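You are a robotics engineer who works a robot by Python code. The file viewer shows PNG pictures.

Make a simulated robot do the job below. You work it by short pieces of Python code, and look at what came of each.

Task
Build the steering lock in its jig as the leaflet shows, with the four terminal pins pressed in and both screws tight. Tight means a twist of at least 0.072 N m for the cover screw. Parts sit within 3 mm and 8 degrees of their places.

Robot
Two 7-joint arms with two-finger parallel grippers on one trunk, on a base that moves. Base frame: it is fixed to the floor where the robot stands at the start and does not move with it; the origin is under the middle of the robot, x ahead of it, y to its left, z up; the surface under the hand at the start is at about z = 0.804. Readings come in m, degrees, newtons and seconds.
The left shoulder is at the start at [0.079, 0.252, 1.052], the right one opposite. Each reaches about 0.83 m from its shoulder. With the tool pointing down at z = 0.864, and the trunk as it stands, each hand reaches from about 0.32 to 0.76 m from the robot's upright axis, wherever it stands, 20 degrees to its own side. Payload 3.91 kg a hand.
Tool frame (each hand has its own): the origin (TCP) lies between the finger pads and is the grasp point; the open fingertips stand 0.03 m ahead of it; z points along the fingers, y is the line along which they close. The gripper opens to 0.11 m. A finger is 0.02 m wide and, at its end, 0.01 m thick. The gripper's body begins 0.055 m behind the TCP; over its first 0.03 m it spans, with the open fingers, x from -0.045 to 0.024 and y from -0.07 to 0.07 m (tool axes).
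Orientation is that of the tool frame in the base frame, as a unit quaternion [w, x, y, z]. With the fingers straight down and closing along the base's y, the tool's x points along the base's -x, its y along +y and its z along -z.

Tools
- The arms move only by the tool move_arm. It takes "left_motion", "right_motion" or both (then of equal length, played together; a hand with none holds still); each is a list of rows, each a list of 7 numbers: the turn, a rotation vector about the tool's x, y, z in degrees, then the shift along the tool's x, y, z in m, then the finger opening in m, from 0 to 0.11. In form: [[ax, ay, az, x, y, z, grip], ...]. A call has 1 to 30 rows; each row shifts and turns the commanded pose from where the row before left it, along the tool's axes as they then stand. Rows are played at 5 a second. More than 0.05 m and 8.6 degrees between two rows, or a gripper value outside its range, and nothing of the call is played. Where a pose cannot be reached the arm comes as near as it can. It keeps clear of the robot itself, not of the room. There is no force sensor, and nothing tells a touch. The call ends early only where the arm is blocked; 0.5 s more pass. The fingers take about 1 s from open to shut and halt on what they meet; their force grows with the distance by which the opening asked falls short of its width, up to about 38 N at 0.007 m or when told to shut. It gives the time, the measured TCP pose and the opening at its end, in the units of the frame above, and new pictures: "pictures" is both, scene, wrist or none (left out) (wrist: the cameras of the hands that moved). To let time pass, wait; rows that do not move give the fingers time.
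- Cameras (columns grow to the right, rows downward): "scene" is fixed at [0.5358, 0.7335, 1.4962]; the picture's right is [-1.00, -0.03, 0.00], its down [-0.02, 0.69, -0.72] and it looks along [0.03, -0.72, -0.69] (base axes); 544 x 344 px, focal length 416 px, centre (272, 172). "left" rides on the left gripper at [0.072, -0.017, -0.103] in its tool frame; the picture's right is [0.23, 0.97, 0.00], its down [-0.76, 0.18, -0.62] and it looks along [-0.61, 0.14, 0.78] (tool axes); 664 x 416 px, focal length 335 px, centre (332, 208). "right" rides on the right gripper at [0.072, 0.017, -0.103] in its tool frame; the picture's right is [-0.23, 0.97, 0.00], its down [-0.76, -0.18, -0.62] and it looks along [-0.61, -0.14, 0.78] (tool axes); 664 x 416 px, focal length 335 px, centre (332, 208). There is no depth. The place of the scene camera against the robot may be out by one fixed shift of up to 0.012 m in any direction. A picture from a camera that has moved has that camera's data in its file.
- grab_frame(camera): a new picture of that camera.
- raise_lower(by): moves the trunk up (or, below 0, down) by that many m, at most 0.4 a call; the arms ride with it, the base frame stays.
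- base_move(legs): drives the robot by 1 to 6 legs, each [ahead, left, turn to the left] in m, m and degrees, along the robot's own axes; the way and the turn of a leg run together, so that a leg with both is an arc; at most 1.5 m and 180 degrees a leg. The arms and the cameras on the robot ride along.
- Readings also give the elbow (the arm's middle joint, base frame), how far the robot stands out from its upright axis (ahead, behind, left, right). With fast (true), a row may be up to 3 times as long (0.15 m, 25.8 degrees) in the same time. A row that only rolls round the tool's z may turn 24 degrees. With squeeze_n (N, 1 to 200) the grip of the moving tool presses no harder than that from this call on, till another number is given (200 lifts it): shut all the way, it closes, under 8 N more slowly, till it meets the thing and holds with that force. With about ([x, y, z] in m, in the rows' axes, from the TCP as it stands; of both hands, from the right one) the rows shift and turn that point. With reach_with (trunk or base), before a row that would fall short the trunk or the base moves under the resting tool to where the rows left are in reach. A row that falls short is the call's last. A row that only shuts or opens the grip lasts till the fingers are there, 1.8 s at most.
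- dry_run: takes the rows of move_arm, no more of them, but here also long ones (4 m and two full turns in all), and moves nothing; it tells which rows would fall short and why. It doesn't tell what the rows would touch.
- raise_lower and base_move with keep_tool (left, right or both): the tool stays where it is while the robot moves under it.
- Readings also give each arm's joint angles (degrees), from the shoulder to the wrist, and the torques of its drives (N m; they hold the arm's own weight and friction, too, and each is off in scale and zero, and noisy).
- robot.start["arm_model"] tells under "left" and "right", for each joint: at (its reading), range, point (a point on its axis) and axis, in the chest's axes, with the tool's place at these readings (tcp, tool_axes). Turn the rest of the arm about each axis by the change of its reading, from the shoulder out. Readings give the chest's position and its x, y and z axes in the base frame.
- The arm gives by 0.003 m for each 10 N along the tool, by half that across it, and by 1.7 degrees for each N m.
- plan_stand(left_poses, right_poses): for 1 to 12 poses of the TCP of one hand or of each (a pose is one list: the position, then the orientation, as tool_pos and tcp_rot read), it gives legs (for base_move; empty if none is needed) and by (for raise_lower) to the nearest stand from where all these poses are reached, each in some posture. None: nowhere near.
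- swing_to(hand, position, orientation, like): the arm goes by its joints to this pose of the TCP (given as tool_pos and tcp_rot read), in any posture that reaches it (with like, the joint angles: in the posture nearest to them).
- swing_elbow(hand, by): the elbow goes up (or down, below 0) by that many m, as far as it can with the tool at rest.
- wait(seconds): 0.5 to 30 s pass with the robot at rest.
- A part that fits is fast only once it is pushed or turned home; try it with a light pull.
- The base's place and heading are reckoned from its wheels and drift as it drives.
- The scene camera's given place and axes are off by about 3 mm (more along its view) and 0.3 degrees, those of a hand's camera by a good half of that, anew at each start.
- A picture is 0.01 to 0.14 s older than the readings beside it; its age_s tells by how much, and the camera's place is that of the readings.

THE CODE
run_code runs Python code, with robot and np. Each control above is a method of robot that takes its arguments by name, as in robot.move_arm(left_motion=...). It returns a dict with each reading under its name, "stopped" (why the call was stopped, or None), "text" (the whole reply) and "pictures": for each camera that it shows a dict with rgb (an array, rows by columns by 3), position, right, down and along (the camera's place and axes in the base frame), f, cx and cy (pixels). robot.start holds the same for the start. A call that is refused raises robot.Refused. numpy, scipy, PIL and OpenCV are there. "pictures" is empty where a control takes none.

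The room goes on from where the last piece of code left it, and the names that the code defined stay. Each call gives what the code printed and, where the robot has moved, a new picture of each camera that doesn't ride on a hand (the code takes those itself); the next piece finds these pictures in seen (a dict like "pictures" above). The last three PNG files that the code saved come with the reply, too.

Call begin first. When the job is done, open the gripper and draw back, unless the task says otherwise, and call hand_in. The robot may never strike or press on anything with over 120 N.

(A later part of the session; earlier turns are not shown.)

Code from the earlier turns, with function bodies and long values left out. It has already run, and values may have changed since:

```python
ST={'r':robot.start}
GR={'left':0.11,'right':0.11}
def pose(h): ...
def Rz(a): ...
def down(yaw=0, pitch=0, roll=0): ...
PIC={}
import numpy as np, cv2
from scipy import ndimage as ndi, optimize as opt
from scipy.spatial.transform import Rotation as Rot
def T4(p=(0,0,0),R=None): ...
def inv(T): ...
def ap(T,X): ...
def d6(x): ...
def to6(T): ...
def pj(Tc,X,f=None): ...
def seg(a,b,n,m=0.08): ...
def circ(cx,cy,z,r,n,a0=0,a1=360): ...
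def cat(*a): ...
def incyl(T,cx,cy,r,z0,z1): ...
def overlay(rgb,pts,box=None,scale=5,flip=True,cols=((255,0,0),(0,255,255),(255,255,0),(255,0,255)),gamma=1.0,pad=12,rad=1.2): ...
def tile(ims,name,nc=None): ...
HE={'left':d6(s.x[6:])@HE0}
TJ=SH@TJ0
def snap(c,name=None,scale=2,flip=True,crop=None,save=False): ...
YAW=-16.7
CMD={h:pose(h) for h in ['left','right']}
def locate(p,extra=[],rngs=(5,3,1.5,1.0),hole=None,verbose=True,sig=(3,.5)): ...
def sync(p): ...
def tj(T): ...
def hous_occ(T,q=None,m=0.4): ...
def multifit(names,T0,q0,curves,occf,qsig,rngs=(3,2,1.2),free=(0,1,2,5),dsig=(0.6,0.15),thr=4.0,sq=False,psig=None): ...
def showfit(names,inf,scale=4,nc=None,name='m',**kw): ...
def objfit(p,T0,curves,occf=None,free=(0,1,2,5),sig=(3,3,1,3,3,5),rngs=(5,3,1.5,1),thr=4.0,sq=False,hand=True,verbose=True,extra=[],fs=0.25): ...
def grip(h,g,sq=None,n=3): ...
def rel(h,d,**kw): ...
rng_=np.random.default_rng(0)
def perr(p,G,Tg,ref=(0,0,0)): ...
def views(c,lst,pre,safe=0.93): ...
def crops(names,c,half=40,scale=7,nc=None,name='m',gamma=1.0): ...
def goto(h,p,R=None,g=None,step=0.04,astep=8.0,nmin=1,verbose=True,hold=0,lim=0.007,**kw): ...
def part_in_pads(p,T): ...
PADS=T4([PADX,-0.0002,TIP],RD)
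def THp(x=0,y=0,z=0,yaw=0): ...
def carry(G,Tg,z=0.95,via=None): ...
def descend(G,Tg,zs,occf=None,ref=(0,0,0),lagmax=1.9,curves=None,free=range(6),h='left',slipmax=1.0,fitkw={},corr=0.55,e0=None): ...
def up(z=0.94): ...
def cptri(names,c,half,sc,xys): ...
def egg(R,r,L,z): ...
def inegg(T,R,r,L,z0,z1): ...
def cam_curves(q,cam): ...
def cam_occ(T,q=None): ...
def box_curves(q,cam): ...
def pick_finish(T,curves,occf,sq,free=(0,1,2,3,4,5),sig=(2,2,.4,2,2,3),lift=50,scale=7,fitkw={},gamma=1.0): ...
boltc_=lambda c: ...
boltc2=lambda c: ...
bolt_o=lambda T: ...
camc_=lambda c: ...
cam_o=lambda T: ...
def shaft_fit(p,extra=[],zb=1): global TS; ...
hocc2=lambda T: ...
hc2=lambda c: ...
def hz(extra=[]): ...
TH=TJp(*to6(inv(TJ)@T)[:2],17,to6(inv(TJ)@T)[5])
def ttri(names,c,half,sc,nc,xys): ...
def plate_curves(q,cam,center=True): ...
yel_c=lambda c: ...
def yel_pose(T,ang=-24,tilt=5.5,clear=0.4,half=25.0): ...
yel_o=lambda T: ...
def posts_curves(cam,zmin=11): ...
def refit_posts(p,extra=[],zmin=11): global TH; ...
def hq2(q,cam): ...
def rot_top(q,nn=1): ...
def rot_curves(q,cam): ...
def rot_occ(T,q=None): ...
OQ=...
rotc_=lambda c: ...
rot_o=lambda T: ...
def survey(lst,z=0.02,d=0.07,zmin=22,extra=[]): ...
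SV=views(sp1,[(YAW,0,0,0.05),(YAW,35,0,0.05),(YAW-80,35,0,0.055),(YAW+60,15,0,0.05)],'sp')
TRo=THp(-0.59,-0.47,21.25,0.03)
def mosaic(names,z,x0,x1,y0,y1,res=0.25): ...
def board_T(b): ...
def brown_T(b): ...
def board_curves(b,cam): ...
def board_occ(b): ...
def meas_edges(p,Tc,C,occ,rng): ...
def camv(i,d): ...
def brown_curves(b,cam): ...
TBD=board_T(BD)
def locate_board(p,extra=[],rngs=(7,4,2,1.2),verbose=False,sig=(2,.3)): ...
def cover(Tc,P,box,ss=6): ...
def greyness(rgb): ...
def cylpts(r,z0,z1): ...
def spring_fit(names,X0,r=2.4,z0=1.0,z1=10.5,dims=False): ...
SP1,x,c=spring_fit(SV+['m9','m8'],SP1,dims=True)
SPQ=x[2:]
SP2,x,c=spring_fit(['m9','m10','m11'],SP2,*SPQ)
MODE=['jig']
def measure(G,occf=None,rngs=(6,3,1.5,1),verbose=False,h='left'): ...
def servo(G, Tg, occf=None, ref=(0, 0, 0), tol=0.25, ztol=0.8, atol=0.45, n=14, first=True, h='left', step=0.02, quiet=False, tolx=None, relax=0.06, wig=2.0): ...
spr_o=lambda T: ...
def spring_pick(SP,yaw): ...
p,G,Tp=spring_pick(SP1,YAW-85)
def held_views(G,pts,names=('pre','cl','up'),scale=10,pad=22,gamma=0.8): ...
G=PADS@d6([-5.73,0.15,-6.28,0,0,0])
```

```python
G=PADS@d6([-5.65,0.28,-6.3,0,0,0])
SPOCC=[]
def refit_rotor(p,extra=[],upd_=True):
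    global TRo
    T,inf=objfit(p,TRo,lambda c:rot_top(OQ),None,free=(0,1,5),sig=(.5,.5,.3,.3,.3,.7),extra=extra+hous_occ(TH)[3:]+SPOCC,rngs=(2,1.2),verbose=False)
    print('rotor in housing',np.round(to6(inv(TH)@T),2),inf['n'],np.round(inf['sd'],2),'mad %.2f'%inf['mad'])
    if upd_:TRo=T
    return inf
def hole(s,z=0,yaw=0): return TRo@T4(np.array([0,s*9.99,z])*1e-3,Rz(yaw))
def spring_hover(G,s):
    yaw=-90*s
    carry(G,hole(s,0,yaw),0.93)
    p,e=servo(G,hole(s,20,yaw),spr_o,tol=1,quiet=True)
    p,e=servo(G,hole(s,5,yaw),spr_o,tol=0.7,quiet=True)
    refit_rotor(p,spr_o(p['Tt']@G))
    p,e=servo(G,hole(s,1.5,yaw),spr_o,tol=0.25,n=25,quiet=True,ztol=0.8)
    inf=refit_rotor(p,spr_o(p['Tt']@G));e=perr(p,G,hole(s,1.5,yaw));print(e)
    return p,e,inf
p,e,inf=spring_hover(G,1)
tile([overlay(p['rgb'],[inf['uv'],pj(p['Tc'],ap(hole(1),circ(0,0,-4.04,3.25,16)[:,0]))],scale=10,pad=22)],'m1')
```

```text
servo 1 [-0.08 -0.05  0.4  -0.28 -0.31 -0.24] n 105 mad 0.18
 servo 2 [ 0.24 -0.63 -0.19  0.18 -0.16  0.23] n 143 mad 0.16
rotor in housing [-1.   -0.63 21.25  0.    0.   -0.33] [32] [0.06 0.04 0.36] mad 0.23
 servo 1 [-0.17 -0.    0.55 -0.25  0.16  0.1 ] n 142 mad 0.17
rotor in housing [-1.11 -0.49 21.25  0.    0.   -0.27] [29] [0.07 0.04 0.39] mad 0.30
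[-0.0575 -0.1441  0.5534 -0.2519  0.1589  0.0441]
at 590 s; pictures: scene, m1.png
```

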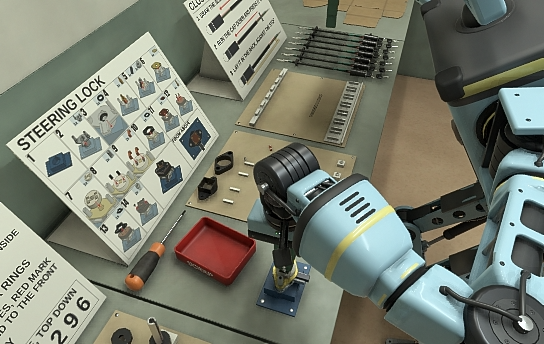

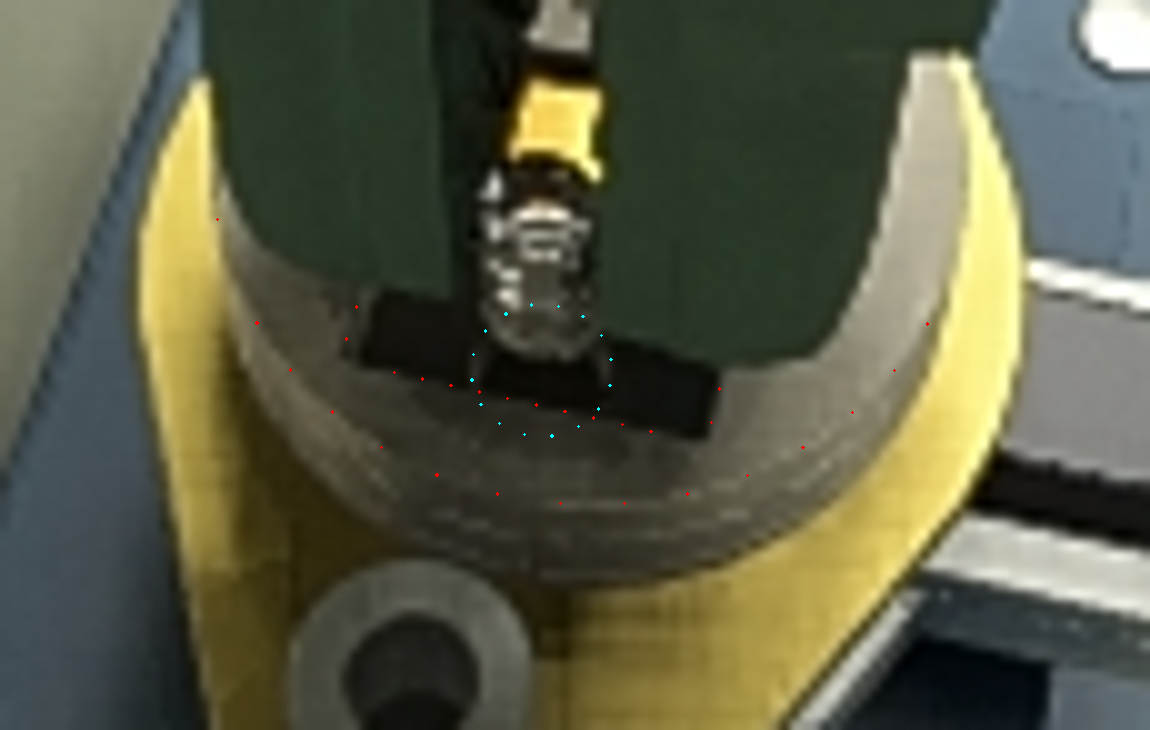

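```python
def stepdown(G,Tg,zs,occf,pts,e=None,tol=0.45,lagmax=1.6,name='m1',scale=8,pad=18,gamma=0.7):
    ims=[]
    for z in zs:
        p,e=descend(G,Tg,[z],occf,e0=e,lagmax=lagmax,corr=tol)
        ims.append(overlay(p['rgb'],[pj(HE['left'],ap(G,pts))],scale=scale,pad=pad,gamma=gamma))
        if e[2]-z>lagmax:break
    tile(ims,name);return p,e
p,e=stepdown(G,hole(1,0,-90),[-0.5,-2.5],spr_o,cylpts(2.5,0,10.5),e)
if np.hypot(*e[:2])>0.45: p,e=servo(G,hole(1,-2.5,-90),spr_o,tol=0.4,n=4,first=False,wig=0)
p,e=stepdown(G,hole(1,0,-90),[-4.3,-5.5],spr_o,cylpts(2.5,0,10.5),e,name='m2')
```

```text
z cmd -0.5 is [-0.09  0.    0.02 -0.49  0.07  0.01] lag 0.52  tq [11.08, 3.31, 8.19, 1.79]
 z cmd -2.5 is [-0.21  0.16 -1.93 -0.72 -0.04 -0.  ] lag 0.57  tq [11.19, 3.08, 7.49, 1.34]
 z cmd -4.3 is [ 0.03 -0.3  -4.12 -0.93 -0.02 -0.46] lag 0.18  tq [10.71, 2.8, 7.92, 1.47]
 z cmd -5.5 is [-0.04 -0.15 -5.13 -1.04 -0.1  -0.43] lag 0.37  tq [10.98, 2.91, 7.49, 1.41]
at 593 s; pictures: scene, m1.png, m2.png
```

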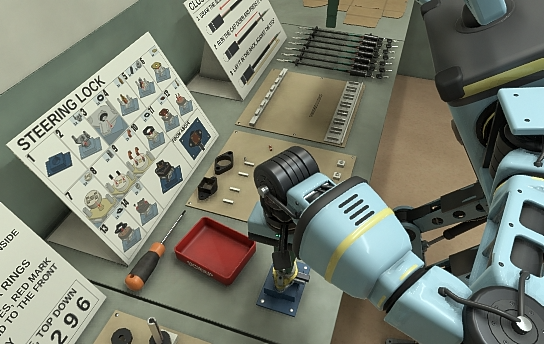

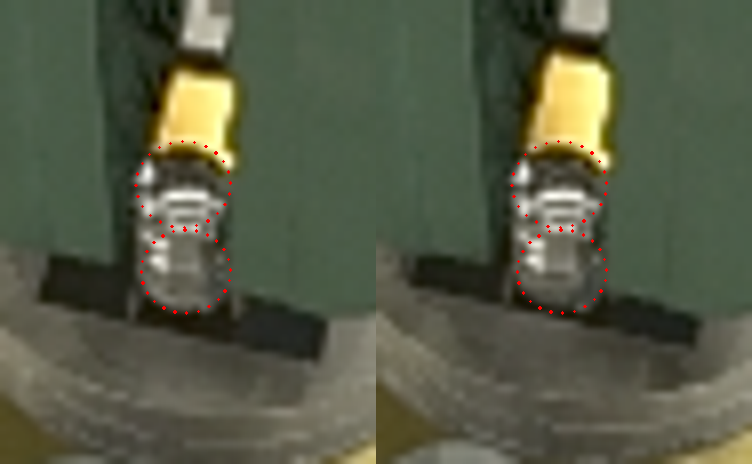

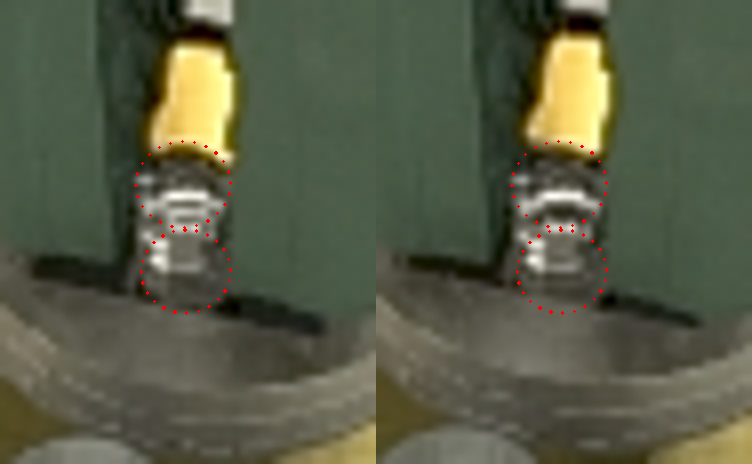

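```python
ok=p['inf']['ms'][0][0]
tile([overlay(p['rgb'],[pj(p['Tc'],p['C'][ok,0])],box=(0,0,664,260),scale=2.6,rad=1.0)],'m1')
q=dict(p);q['Tt']=T4(*CMD['left']);q['Tc']=q['Tt']@HE['left'];locate(q,extra=spr_o(q['Tt']@G));print(perr(q,G,hole(1,0,-90)),ST['r']['left_tcp_rot'],tj(T4(*pose('left'))))
```

```text
locate [ 0.11 -0.6   0.36 -0.07  0.33 -0.48] n [107] mad 0.15 sd [0.05 0.04 0.12 0.13 0.13 0.05]
[ 0.4685 -0.5894 -5.1622 -0.4145  0.4562 -0.4343] [-0.003, 0.802, 0.597, -0.004] [ -1.3285   2.7231  68.77    -0.5592   0.3039 -89.972 ]
at 593 s; pictures: m1.png
```

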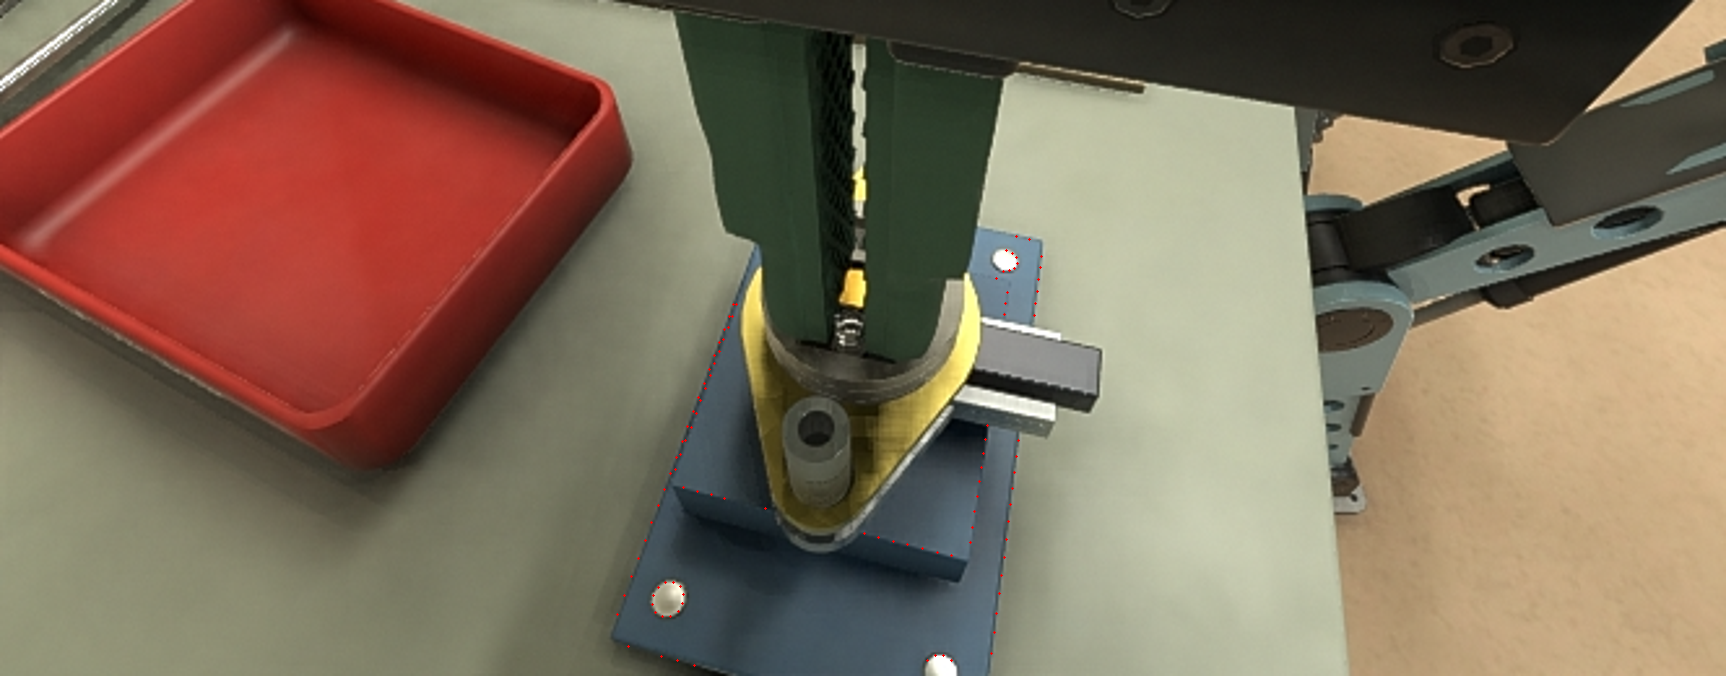

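```python
MODE[0]='jig';sync(q);TRo=THp(-0.59,-0.47,21.25,0.03)
grip('left',0.009)
snap('left','cl')
rel('left',(0,0,8),hold=1,step=0.004,verbose=False);snap('left','up')
rel('left',(0,0,22),hold=1,step=0.01,verbose=False)
r=grip('left',0.06)
p=measure(None,verbose=True);sync(p);SPOCC=[incyl(TRo,0,10,3.2,-5,3)];refit_rotor(p)
ims=[overlay(PIC[n]['rgb'],[pj(HE['left'],ap(G,cylpts(2.5,0,10.5)))],scale=7,pad=25,gamma=0.7) for n in('cl','up')]
tile(ims+[overlay(p['rgb'],[pj(p['Tc'],ap(hole(1),circ(0,0,2,2.5,12)[:,0]))],scale=7,pad=35)],'m1')
```

```text
grip 0.0097 None
grip 0.0602 None
locate [-0.3   0.33 -0.61 -0.08 -0.21  0.01] n [147] mad 0.23 sd [0.06 0.05 0.16 0.11 0.14 0.05]
rotor in housing [-0.89 -0.34 21.25  0.    0.    0.2 ] [117] [0.03 0.02 0.21] mad 0.16
at 597 s; pictures: scene, m1.png
```

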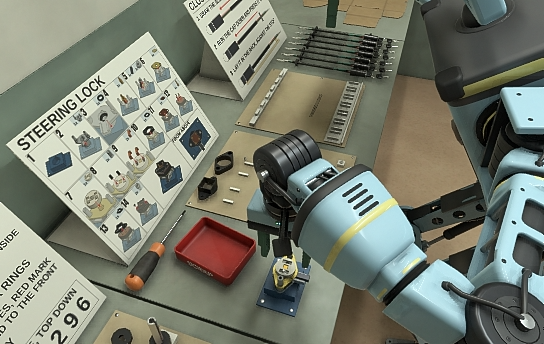

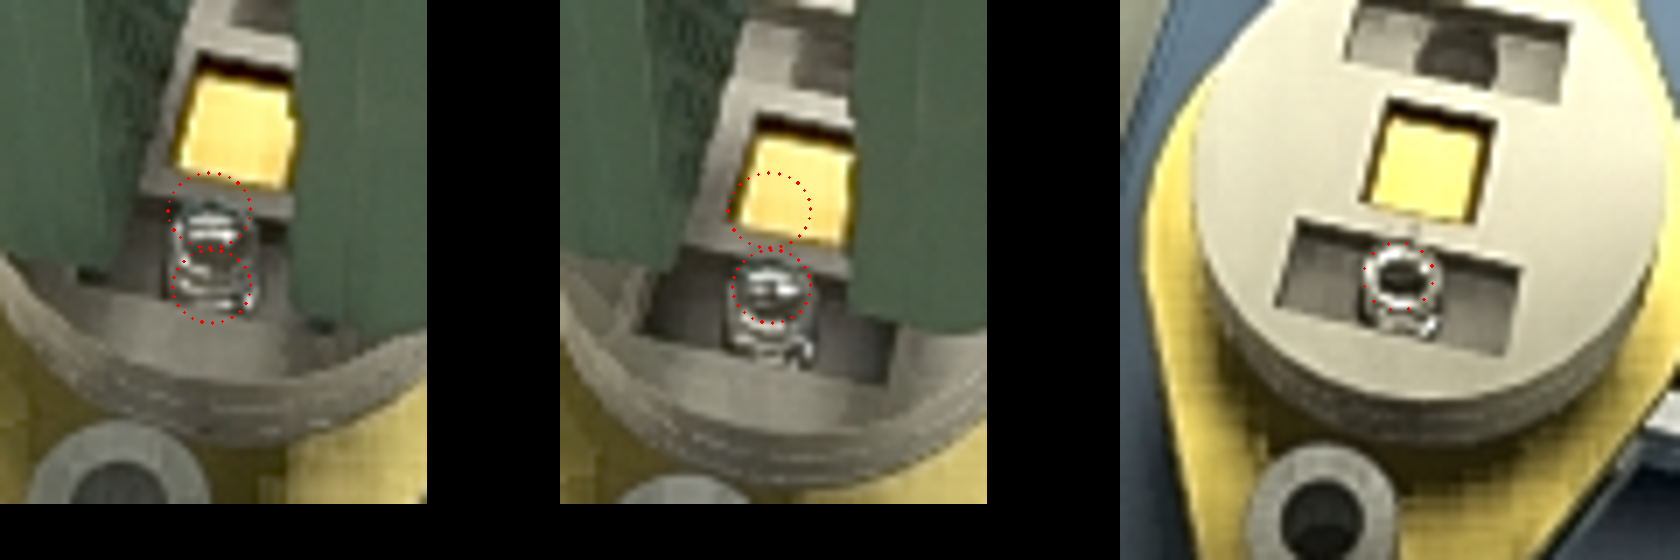

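```python
MODE[0]='board'
up(0.93);yaw=YAW-90
Gp=PADS@d6([-5.0,0,-6.5,0,0,0]);Tp=T4(SP2,Rz(yaw));GR['left']=0.04
carry(Gp,Tp,0.93)
p,e=servo(Gp,Tp@T4([0,0,0.025]),None,tol=1,quiet=True);PIC['sq']=p;print(p['inf']['sd'])
SP2,x,c=spring_fit(['m9','m10','m11','sq'],SP2,*SPQ);print(SP2,x,c,spring_fit(['sq'],SP2,*SPQ)[1:])
ok=p['inf']['ms'][0][0]
tile([overlay(p['rgb'],[pj(p['Tc'],p['C'][ok,0])],box=(0,0,664,260),scale=2.6,rad=1.0)],'m2')
def spring_pick(SP,yaw):
    Gp=PADS@d6([-5.0,0,-6.5,0,0,0]);Tp=T4(SP,Rz(yaw))
    grip('left',0.014)
    p,e=servo(Gp,Tp@T4([0,0,0.007]),None,tol=0.7,quiet=True)
    p,e=servo(Gp,Tp,None,tol=0.25,tolx=0.9,ztol=0.55,n=20,quiet=True,wig=1.0)
    print('sd',p['inf']['sd'])
    PIC['pre']=p
    G=inv(p['Tt'])@Tp;print('in pads',part_in_pads(p,Tp))
    return p,G,Tp
p,G,Tp=spring_pick(SP2,yaw)
tile([overlay(p['rgb'],[pj(p['Tc'],ap(Tp,cylpts(2.5,0,10.5)))],scale=10,pad=30)],'m1')
```

```text
servo 1 [-0.56  0.16  0.06  0.4  -0.1  -0.18] n 81 mad 0.15
[0.1019 0.1169 0.201  0.1056 0.09   0.0418]
[ 0.628  -0.0201  0.8044] [-0.0118 -0.0395] 0.9221722534119668 (array([-0.0428, -0.1908]), np.float64(0.9226002501116333))
grip 0.0143 None
 servo 5 [-0.28 -0.25  0.13  0.06  0.22 -0.05] n 69 mad 0.15
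WEAK LOCATE 0.1446711571858164 [49]
 servo 19 [-0.04  0.38 -0.28 -0.19  0.16 -0.01] n 54 mad 0.18
sd [0.0658 0.0663 0.1417 0.2425 0.0623 0.0483]
in pads [-4.6198  0.0427 -6.2168  0.1597  0.1875  0.0107]
at 623 s; pictures: scene, m2.png, m1.png
```

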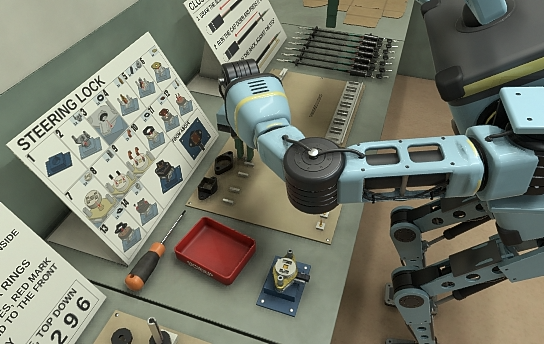

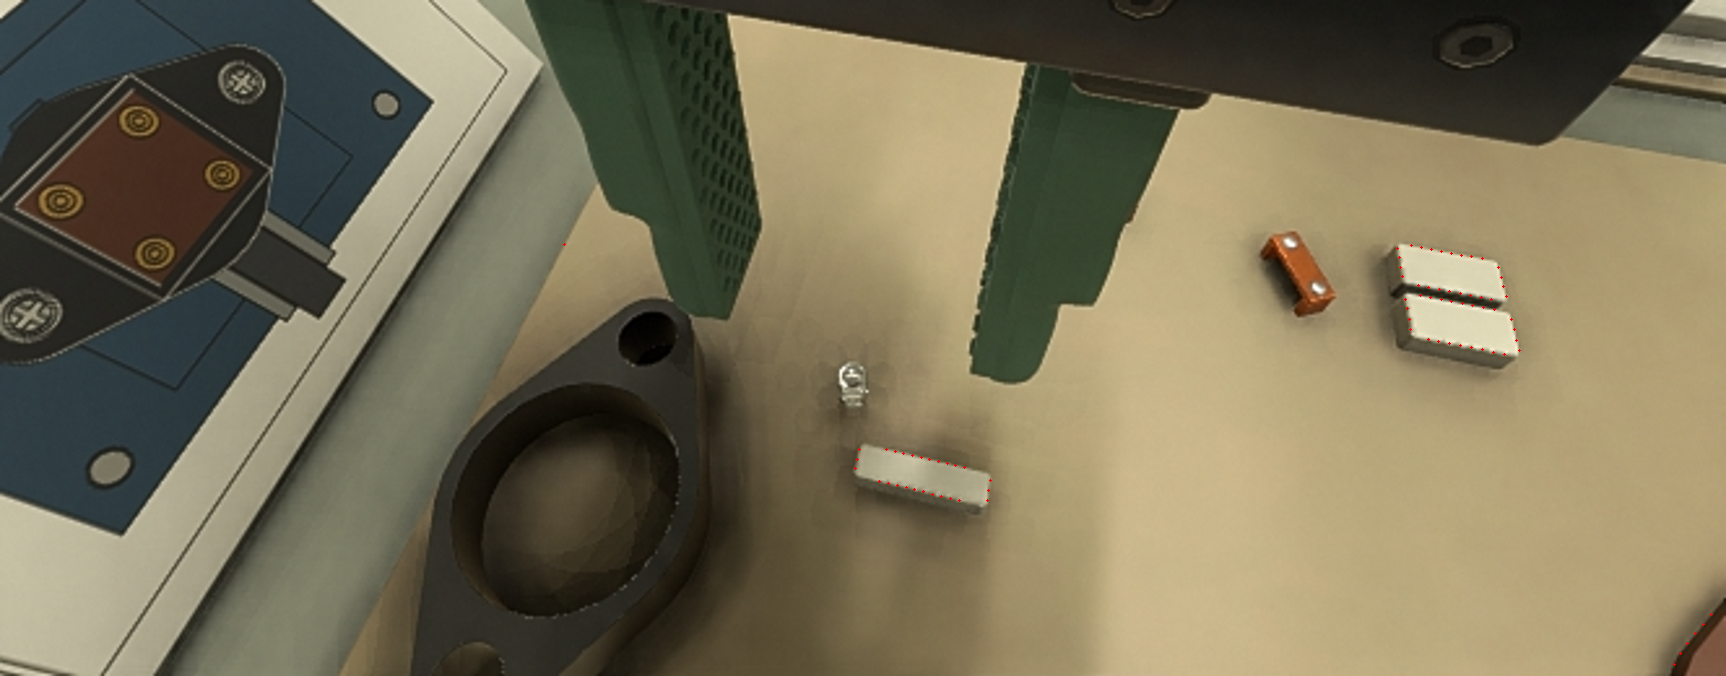

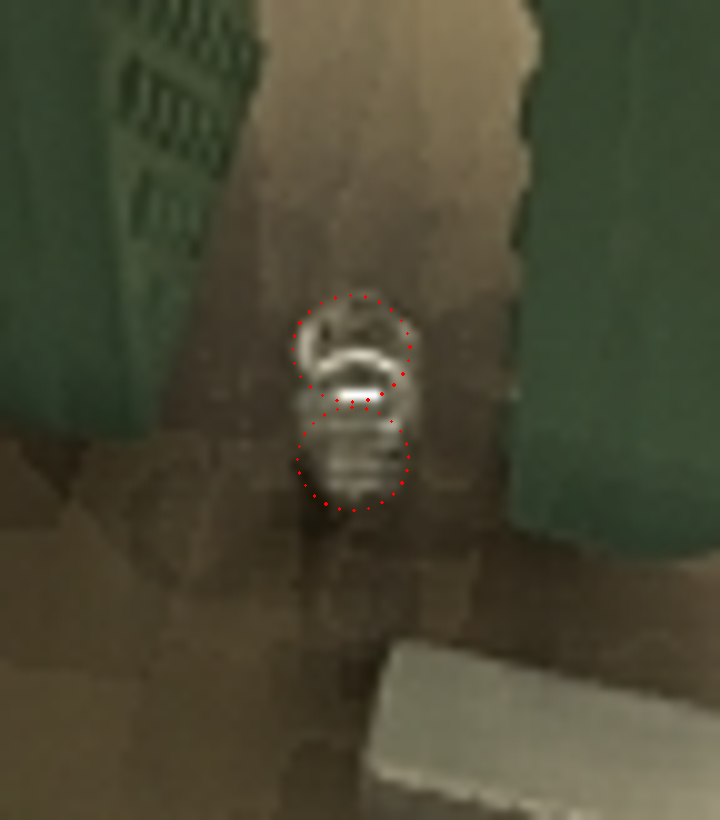

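```python
grip('left',0.0,sq=5,n=6)
snap('left','cl')
rel('left',(0,0,4),hold=1,nmin=2,verbose=False);rel('left',(0,0,36),hold=1,step=0.015,verbose=False)
snap('left','up');print(ST['r']['left_grip_width'])
G=PADS@d6([-4.55,0.2,-6.22,0,0,0])
held_views(G,cylpts(2.5,0,10.5))
```

```text
grip 0.005 None
0.005
at 627 s; pictures: scene, m1.png
```

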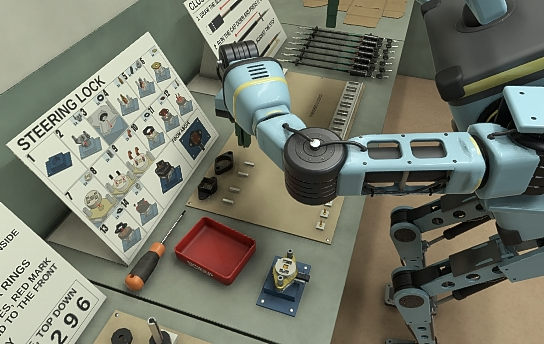

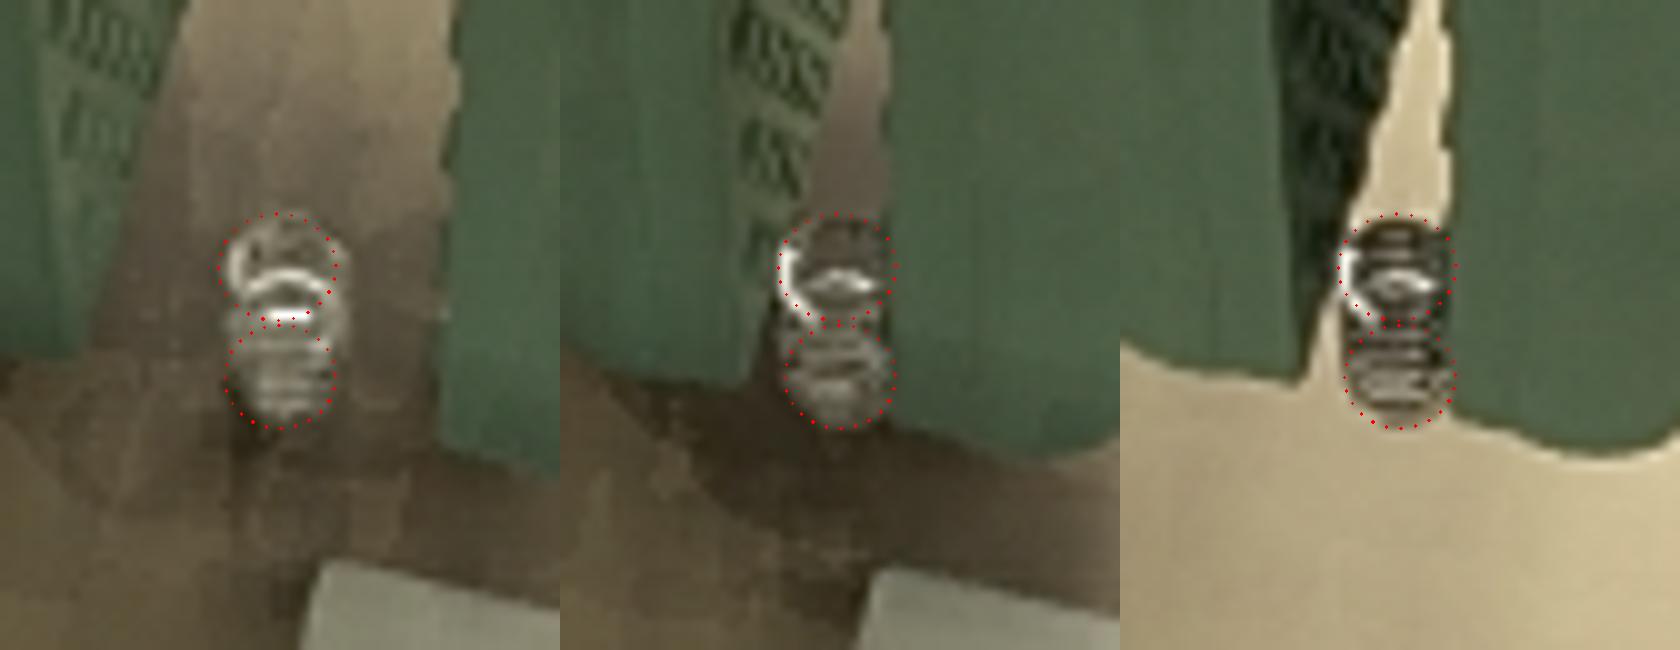

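```python
MODE[0]='jig'
up(0.93);goto('left',[0.56,0.15,0.93],down(YAW),verbose=False,step=0.03)
def spring_hover(G,s):
    yaw=-90*s
    carry(G,hole(s,0,yaw),0.93)
    p,e=servo(G,hole(s,22,yaw),spr_o,tol=1,quiet=True)
    refit_rotor(p,spr_o(p['Tt']@G))
    p,e=servo(G,hole(s,1.5,yaw),spr_o,tol=0.25,n=25,quiet=True,ztol=0.8)
    inf=refit_rotor(p,spr_o(p['Tt']@G),False);e=perr(p,G,hole(s,1.5,yaw));print(e)
    return p,e,inf
p,e,inf=spring_hover(G,-1)
tile([overlay(p['rgb'],[inf['uv'],pj(p['Tc'],ap(hole(-1),circ(0,0,-4.04,3.25,16)[:,0]))],scale=10,pad=22,gamma=0.7)],'m1')
```

```text
servo 1 [-0.06 -0.47 -0.56 -0.22  0.05  0.11] n 116 mad 0.13
rotor in housing [-0.54 -0.65 21.25  0.    0.    0.19] [53] [0.05 0.03 0.31] mad 0.14
 servo 5 [-0.24  0.08  0.42  0.19 -0.06  0.08] n 118 mad 0.15
rotor in housing [-0.57 -0.67 21.25  0.    0.    0.33] [26] [0.07 0.04 0.41] mad 0.17
[-0.2371  0.0782  0.4183  0.1865 -0.0634  0.0777]
at 639 s; pictures: scene, m1.png
```

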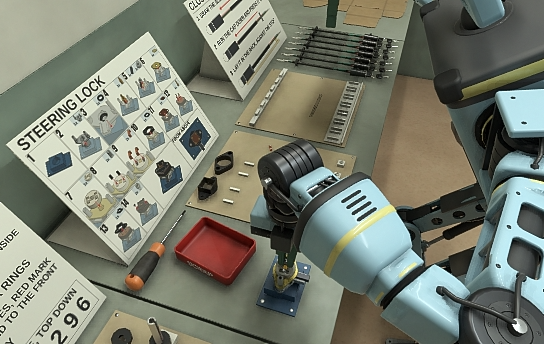

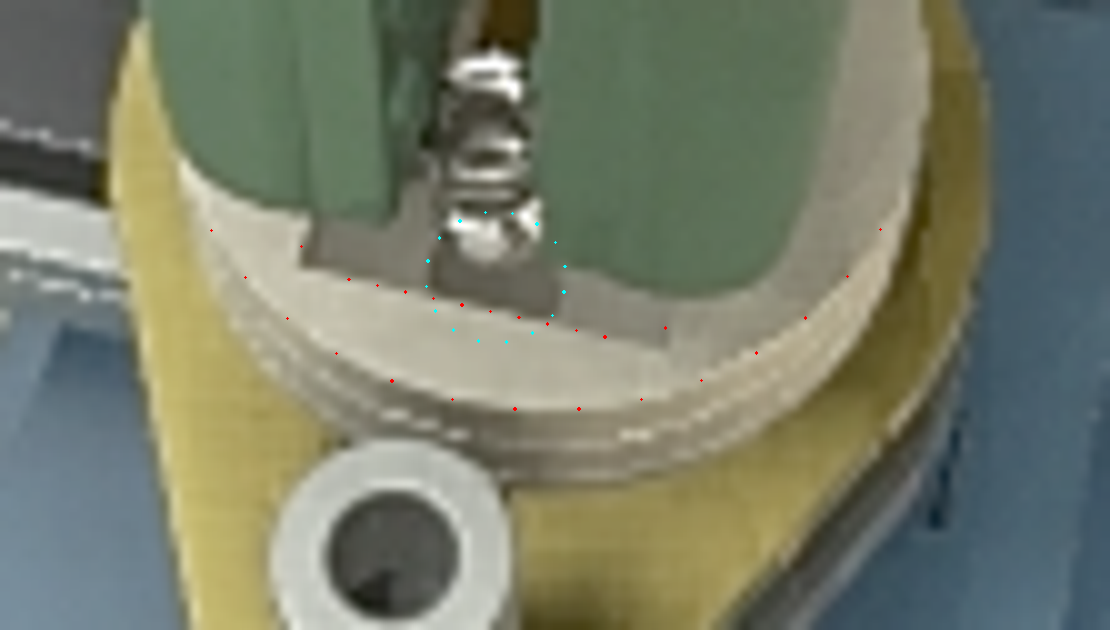

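```python
Tg=hole(-1,0,90)
p,e=stepdown(G,Tg,[-0.5,-2.5],spr_o,cylpts(2.5,0,10.5),e)
if np.hypot(*e[:2])>0.45: p,e=servo(G,hole(-1,-2.5,90),spr_o,tol=0.4,n=6,first=False,wig=0)
p,e=stepdown(G,Tg,[-4.3,-5.5],spr_o,cylpts(2.5,0,10.5),e,name='m2')
```

```text
z cmd -0.5 is [ 0.23 -0.5  -0.55  0.14  0.1   0.1 ] lag -0.05  tq [11.06, 3.22, 7.65, 1.52]
 z cmd -2.5 is [ 0.84  0.03 -2.65  0.13 -0.08  0.11] lag -0.15  tq [11.42, 2.28, 8.12, 1.33]
 servo 0 [ 0.84  0.03 -0.14  0.12 -0.08  0.11] n 125 mad 0.14
 servo 1 [-0.72  0.19 -0.19  0.08 -0.09  0.08] n 120 mad 0.15
 servo 2 [ 0.73 -0.62 -0.21  0.1  -0.09  0.06] n 127 mad 0.14
 servo 3 [-0.05  0.81 -0.09  0.13  0.03  0.11] n 120 mad 0.15
 servo 4 [-0.89 -0.36 -0.09  0.1  -0.1   0.11] n 120 mad 0.12
 servo 5 [ 0.09 -0.11 -0.07  0.09 -0.11  0.11] n 126 mad 0.13
 z cmd -4.3 is [ 0.17 -0.18 -3.96  0.12 -0.12  0.11] lag 0.34  tq [11.09, 3.21, 7.63, 1.46]
 z cmd -5.5 is [ 0.37 -0.17 -5.64  0.11  0.06  0.1 ] lag -0.14  tq [11.02, 3.47, 7.79, 1.39]
at 644 s; pictures: scene, m1.png, m2.png
```

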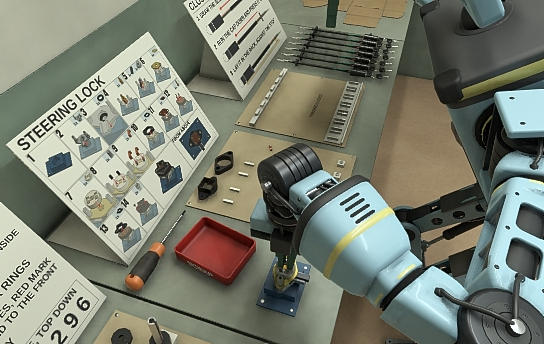

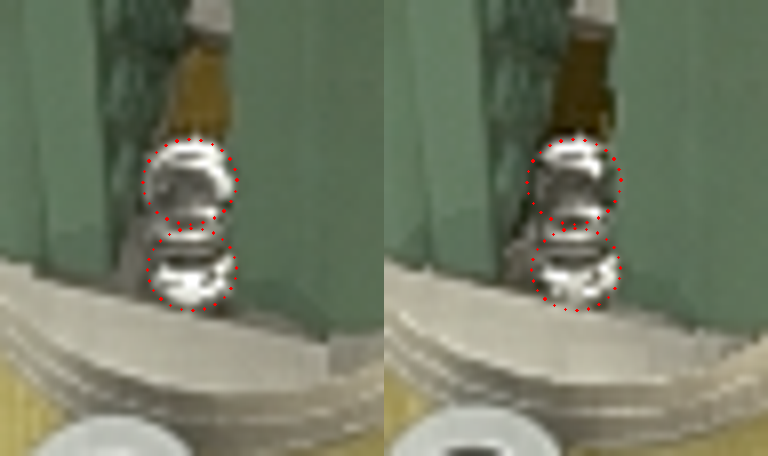

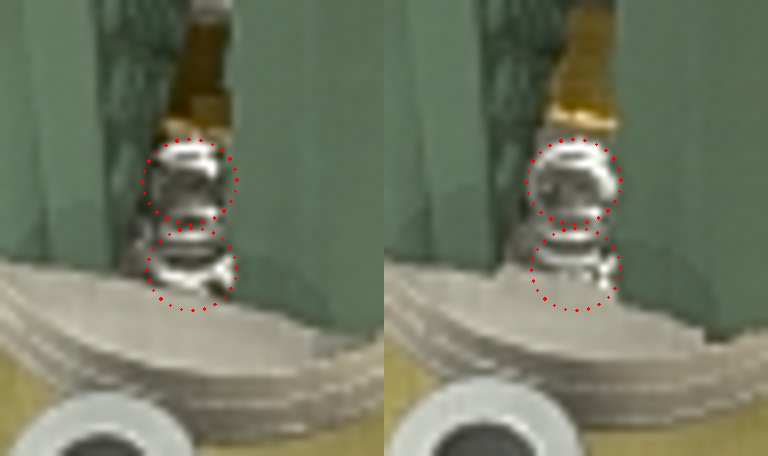

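```python
grip('left',0.009)
rel('left',(0,0,8),hold=1,step=0.004,verbose=False)
rel('left',(0,0,24),hold=1,step=0.01,verbose=False)
r=grip('left',0.08);assert r['left_grip_width']>0.07
SPOCC=[incyl(TRo,0,s*10,3.2,-5,3) for s in(1,-1)]
VV=survey([(YAW+60,25),(YAW,-15),(YAW,20)],z=0.022,d=0.062)
for n in VV: refit_rotor(PIC[n])
tile([overlay(PIC[n]['rgb'],[pj(PIC[n]['Tc'],ap(TRo,cat(*[circ(0,s*10,2,2.5,10) for s in(1,-1)])[:,0]))],scale=7,pad=22) for n in VV],'m1')
MODE[0]='board'
b1=ap(TBD,np.array([107,-339,7])*1e-3);b2=ap(TBD,np.array([147.5,-352,7])*1e-3)
up(0.93);bm=(b1+b2)/2;goto('left',[bm[0],bm[1],0.92],down(YAW),verbose=False)
GV=views(bm,[(YAW,0,0,0.055),(YAW,35,0,0.055),(YAW-70,35,0,0.06),(YAW+60,10,0,0.055)],'g')
for n in GV: locate_board(PIC[n],verbose=True)
crops(GV,b1,name='m2',half=26,scale=9);crops(GV,b2,name='m3',half=26,scale=9)
```

```text
grip 0.0076 None
grip 0.0798 None
locate [-0.65 -0.08 -0.14 -0.13  0.02 -0.04] n [70] mad 0.14 sd [0.09 0.11 0.17 0.08 0.15 0.09]
housing in jig [ 0.    0.56 17.    0.    0.    0.69] [87] [0.03 0.05 0.05] mad 0.21
locate [ 0.6  -0.13 -0.23 -0.18 -0.03  0.15] n [182] mad 0.15 sd [0.05 0.08 0.11 0.16 0.13 0.04]
housing in jig [-0.36  0.25 17.    0.    0.    0.67] [88] [0.03 0.03 0.06] mad 0.33
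locate [-0.21  0.   -0.48  0.58  0.05  0.28] n [92] mad 0.14 sd [0.07 0.05 0.11 0.09 0.11 0.06]
housing in jig [ 0.27  0.23 17.    0.    0.    0.7 ] [88] [0.04 0.02 0.08] mad 0.12
rotor in housing [-0.86 -0.51 21.25  0.    0.    0.39] [108] [0.03 0.03 0.22] mad 0.17
rotor in housing [-1.03 -0.5  21.25  0.    0.    0.17] [120] [0.02 0.02 0.18] mad 0.12
rotor in housing [-0.7  -0.64 21.25  0.    0.    0.15] [118] [0.03 0.02 0.23] mad 0.13
board [ 0.12  1.92  3.67 -0.4   0.16 -0.43] n [106] mad 0.14 sd [0.1  0.08 0.12 0.07 0.1  0.02]
board [-0.4   1.92  2.4  -0.   -0.32 -0.46] n [186] mad 0.22 sd [0.05 0.03 0.06 0.02 0.02 0.02]
board [ 0.33  0.19  3.08  0.7  -0.01 -0.44] n [115] mad 0.51 sd [0.13 0.16 0.11 0.2  0.09 0.1 ]
board [-0.64  0.7   2.98 -0.26 -0.09 -0.37] n [251] mad 0.25 sd [0.07 0.04 0.05 0.04 0.05 0.02]
at 665 s; pictures: scene, m1.png, m2.png, m3.png
```

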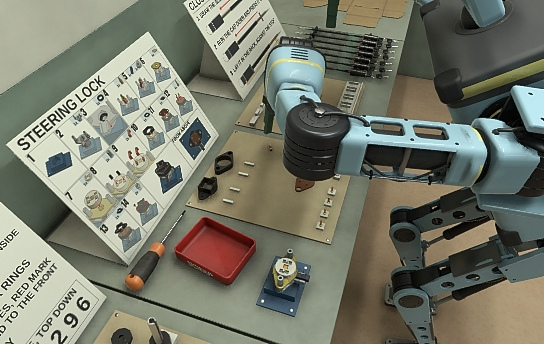

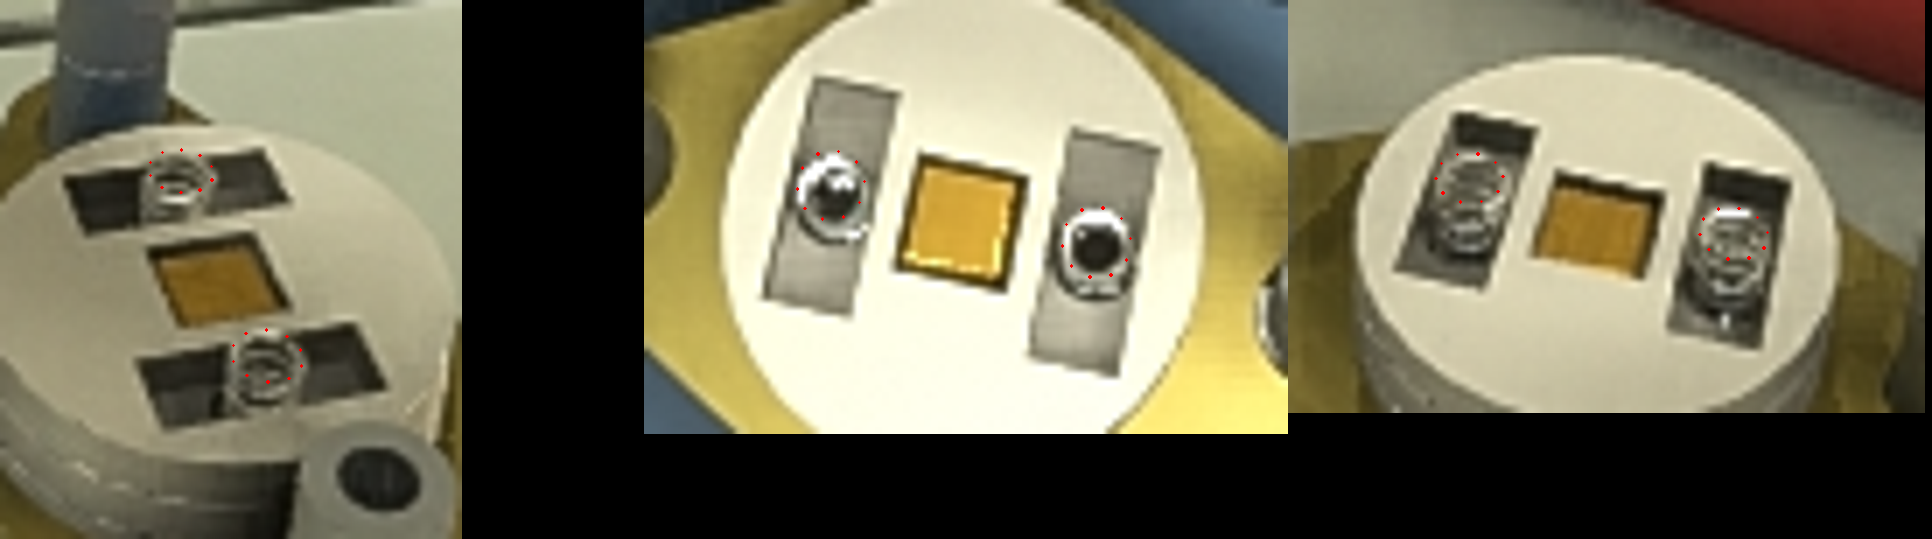

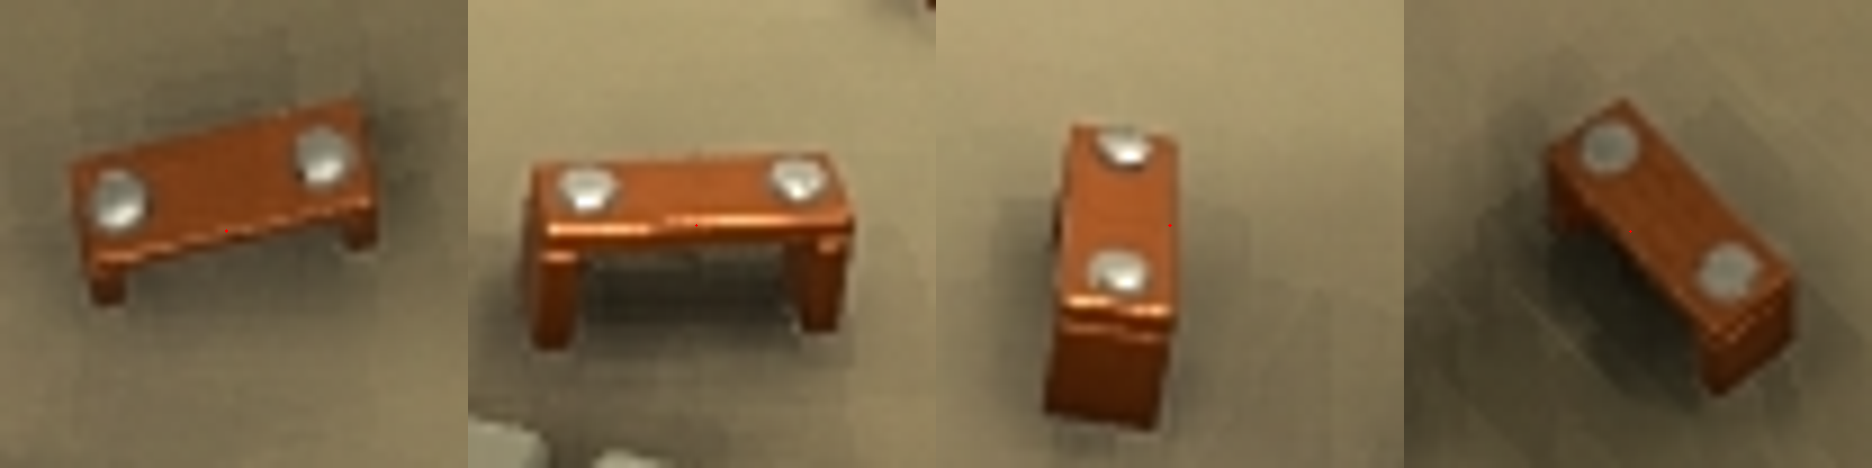

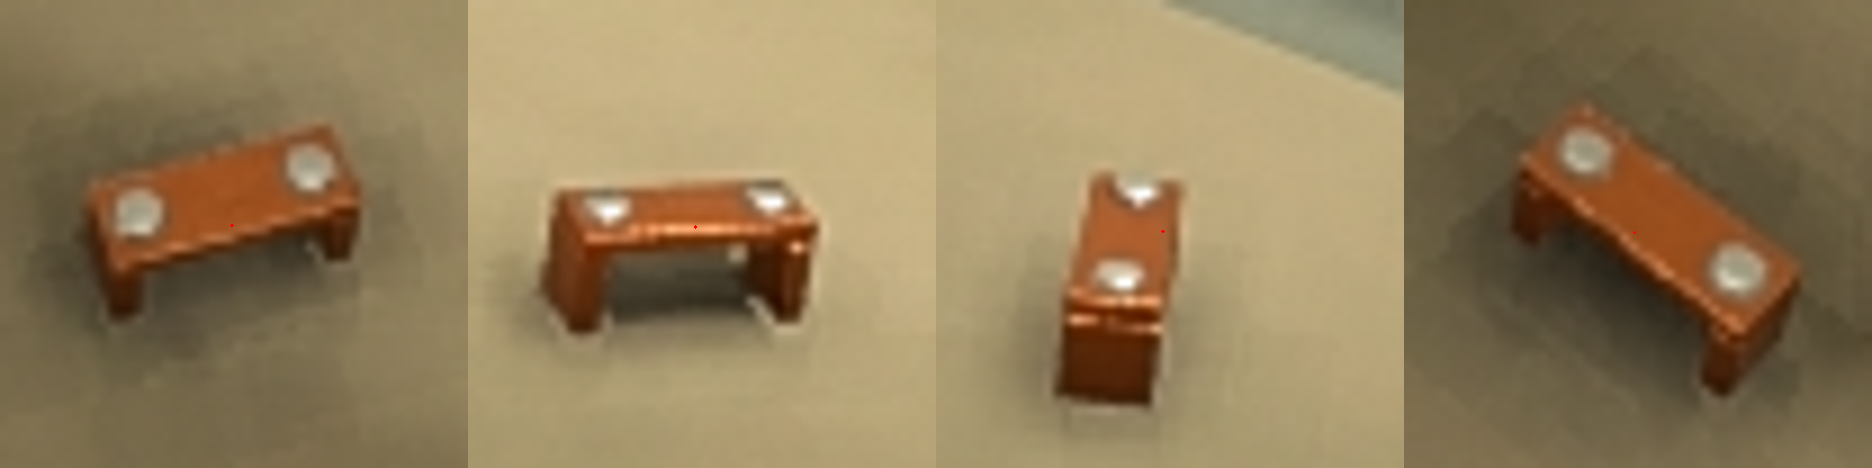

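```python
def br_curves(q,cam):
    a,b,H,rx,rr,rz,lt=q;c=[]
    for s in(1,-1):
        c.append(circ(s*rx,0,rz,rr,10))
        # long edges of the top: only the far one is a clean outline
        c.append(seg((-a,s*b,0),(a,s*b,0),12,0.08) if cam[1]*s<3 else seg((-a+lt,s*b,-1.5),(a-lt,s*b,-1.5),12,0.1))
        c.append(seg((s*a,-b,0),(s*a,b,0),5,0.15) if cam[0]*s<8 else seg((s*a,-b,-H),(s*a,b,-H),5,0.15))
    co=np.array([(8,3),(-8,3),(-8,-3),(8,-3)],float);d=np.array(cam[:2]);cr=(co[:,0]*d[1]-co[:,1]*d[0])/np.linalg.norm(co-d,axis=1)
    for k in(cr.argmax(),cr.argmin()):
        x,y=np.sign(co[k])*[a,b];c.append(seg((x,y,-H),(x,y,0),5,0.15))
    s=np.sign(cam[1])
    for sx in(1,-1):c.append(seg((sx*a,s*b,-H),(sx*(a-lt),s*b,-H),2,0.3))
    return cat(*c)
BRS=[]
GV2=['g0','g1','g3','g2']
for c,xy1,xy2 in [(b1,[(119,200),(588,188),(1119,271),(1609,146)],[(324,157),(797,180),(1125,147),(1728,271)]),(b2,[(138,212),(607,207),(1119,274),(1585,152)],[(310,167),(766,198),(1137,188),(1738,271)])]:
    X1,r1=cptri(GV,c,26,9,xy1);X2,r2=cptri(GV,c,26,9,xy2);print(X1,X2,np.linalg.norm(X1-X2),np.abs(r1).max())
    y0=np.degrees(np.arctan2(*(X2-X1)[[1,0]]))
    T,q,inf=multifit(GV,T4((X1+X2)/2-[0,0,0.0004],Rz(y0)),np.array([8,3,7.3,5.6,1.6,0.2,2]),br_curves,lambda T,q:[],0.5,rngs=(2,1.5,1.0),psig=[3,3,3,5],dsig=(1.2,0.3))
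    print(q,inf['sd'][:11],to6(inv(TBD)@T),inf['dev']);BRS.append((T,q));showfit(GV,inf,9,name='m%d'%len(BRS),pad=8)
```

```text
[ 0.5328 -0.0338  0.8125] [ 0.5344 -0.0446  0.8124] 0.010960042474730782 1.0
fit n [68, 67, 68, 68] mad 0.25
[7.9195 2.7273 7.1223 5.511  1.4239 0.3669 2.0018] [0.029  0.02   0.0756 0.0403 0.0277 0.0589 0.5    0.1046 0.1129 0.1568 0.2104] [ 109.5026 -338.0925    7.2264    0.        0.      -63.9994] [[-0.0556 -0.0708 -0.03    0.0019 -0.0014  0.0007]
 [-0.0337  0.055  -0.0531 -0.0003 -0.0021 -0.0008]
 [-0.1007 -0.0084 -0.0178 -0.0028  0.0002 -0.0026]
 [ 0.1893  0.025   0.1022 -0.0022 -0.0026  0.0027]]
[ 0.5674 -0.0578  0.8118] [ 0.57   -0.0685  0.8116] 0.011033648021826128 0.7
fit n [68, 65, 62, 68] mad 0.25
[7.9634 2.7056 7.2774 5.4839 1.3927 0.0589 1.9995] [0.0338 0.0264 0.1002 0.0395 0.0282 0.0637 0.5    0.1132 0.128  0.1601 0.26  ] [ 149.6459 -351.0666    6.9779    0.        0.      -60.8852] [[-0.11    0.0809 -0.0861  0.0001 -0.002  -0.001 ]
 [-0.102   0.1319 -0.1219  0.0009 -0.0003 -0.0021]
 [ 0.1549 -0.1286  0.2307 -0.0021 -0.0028  0.0064]
 [ 0.0579 -0.0833 -0.0231  0.0015 -0.0024 -0.0032]]
at 665 s; pictures: m1.png, m2.png
```

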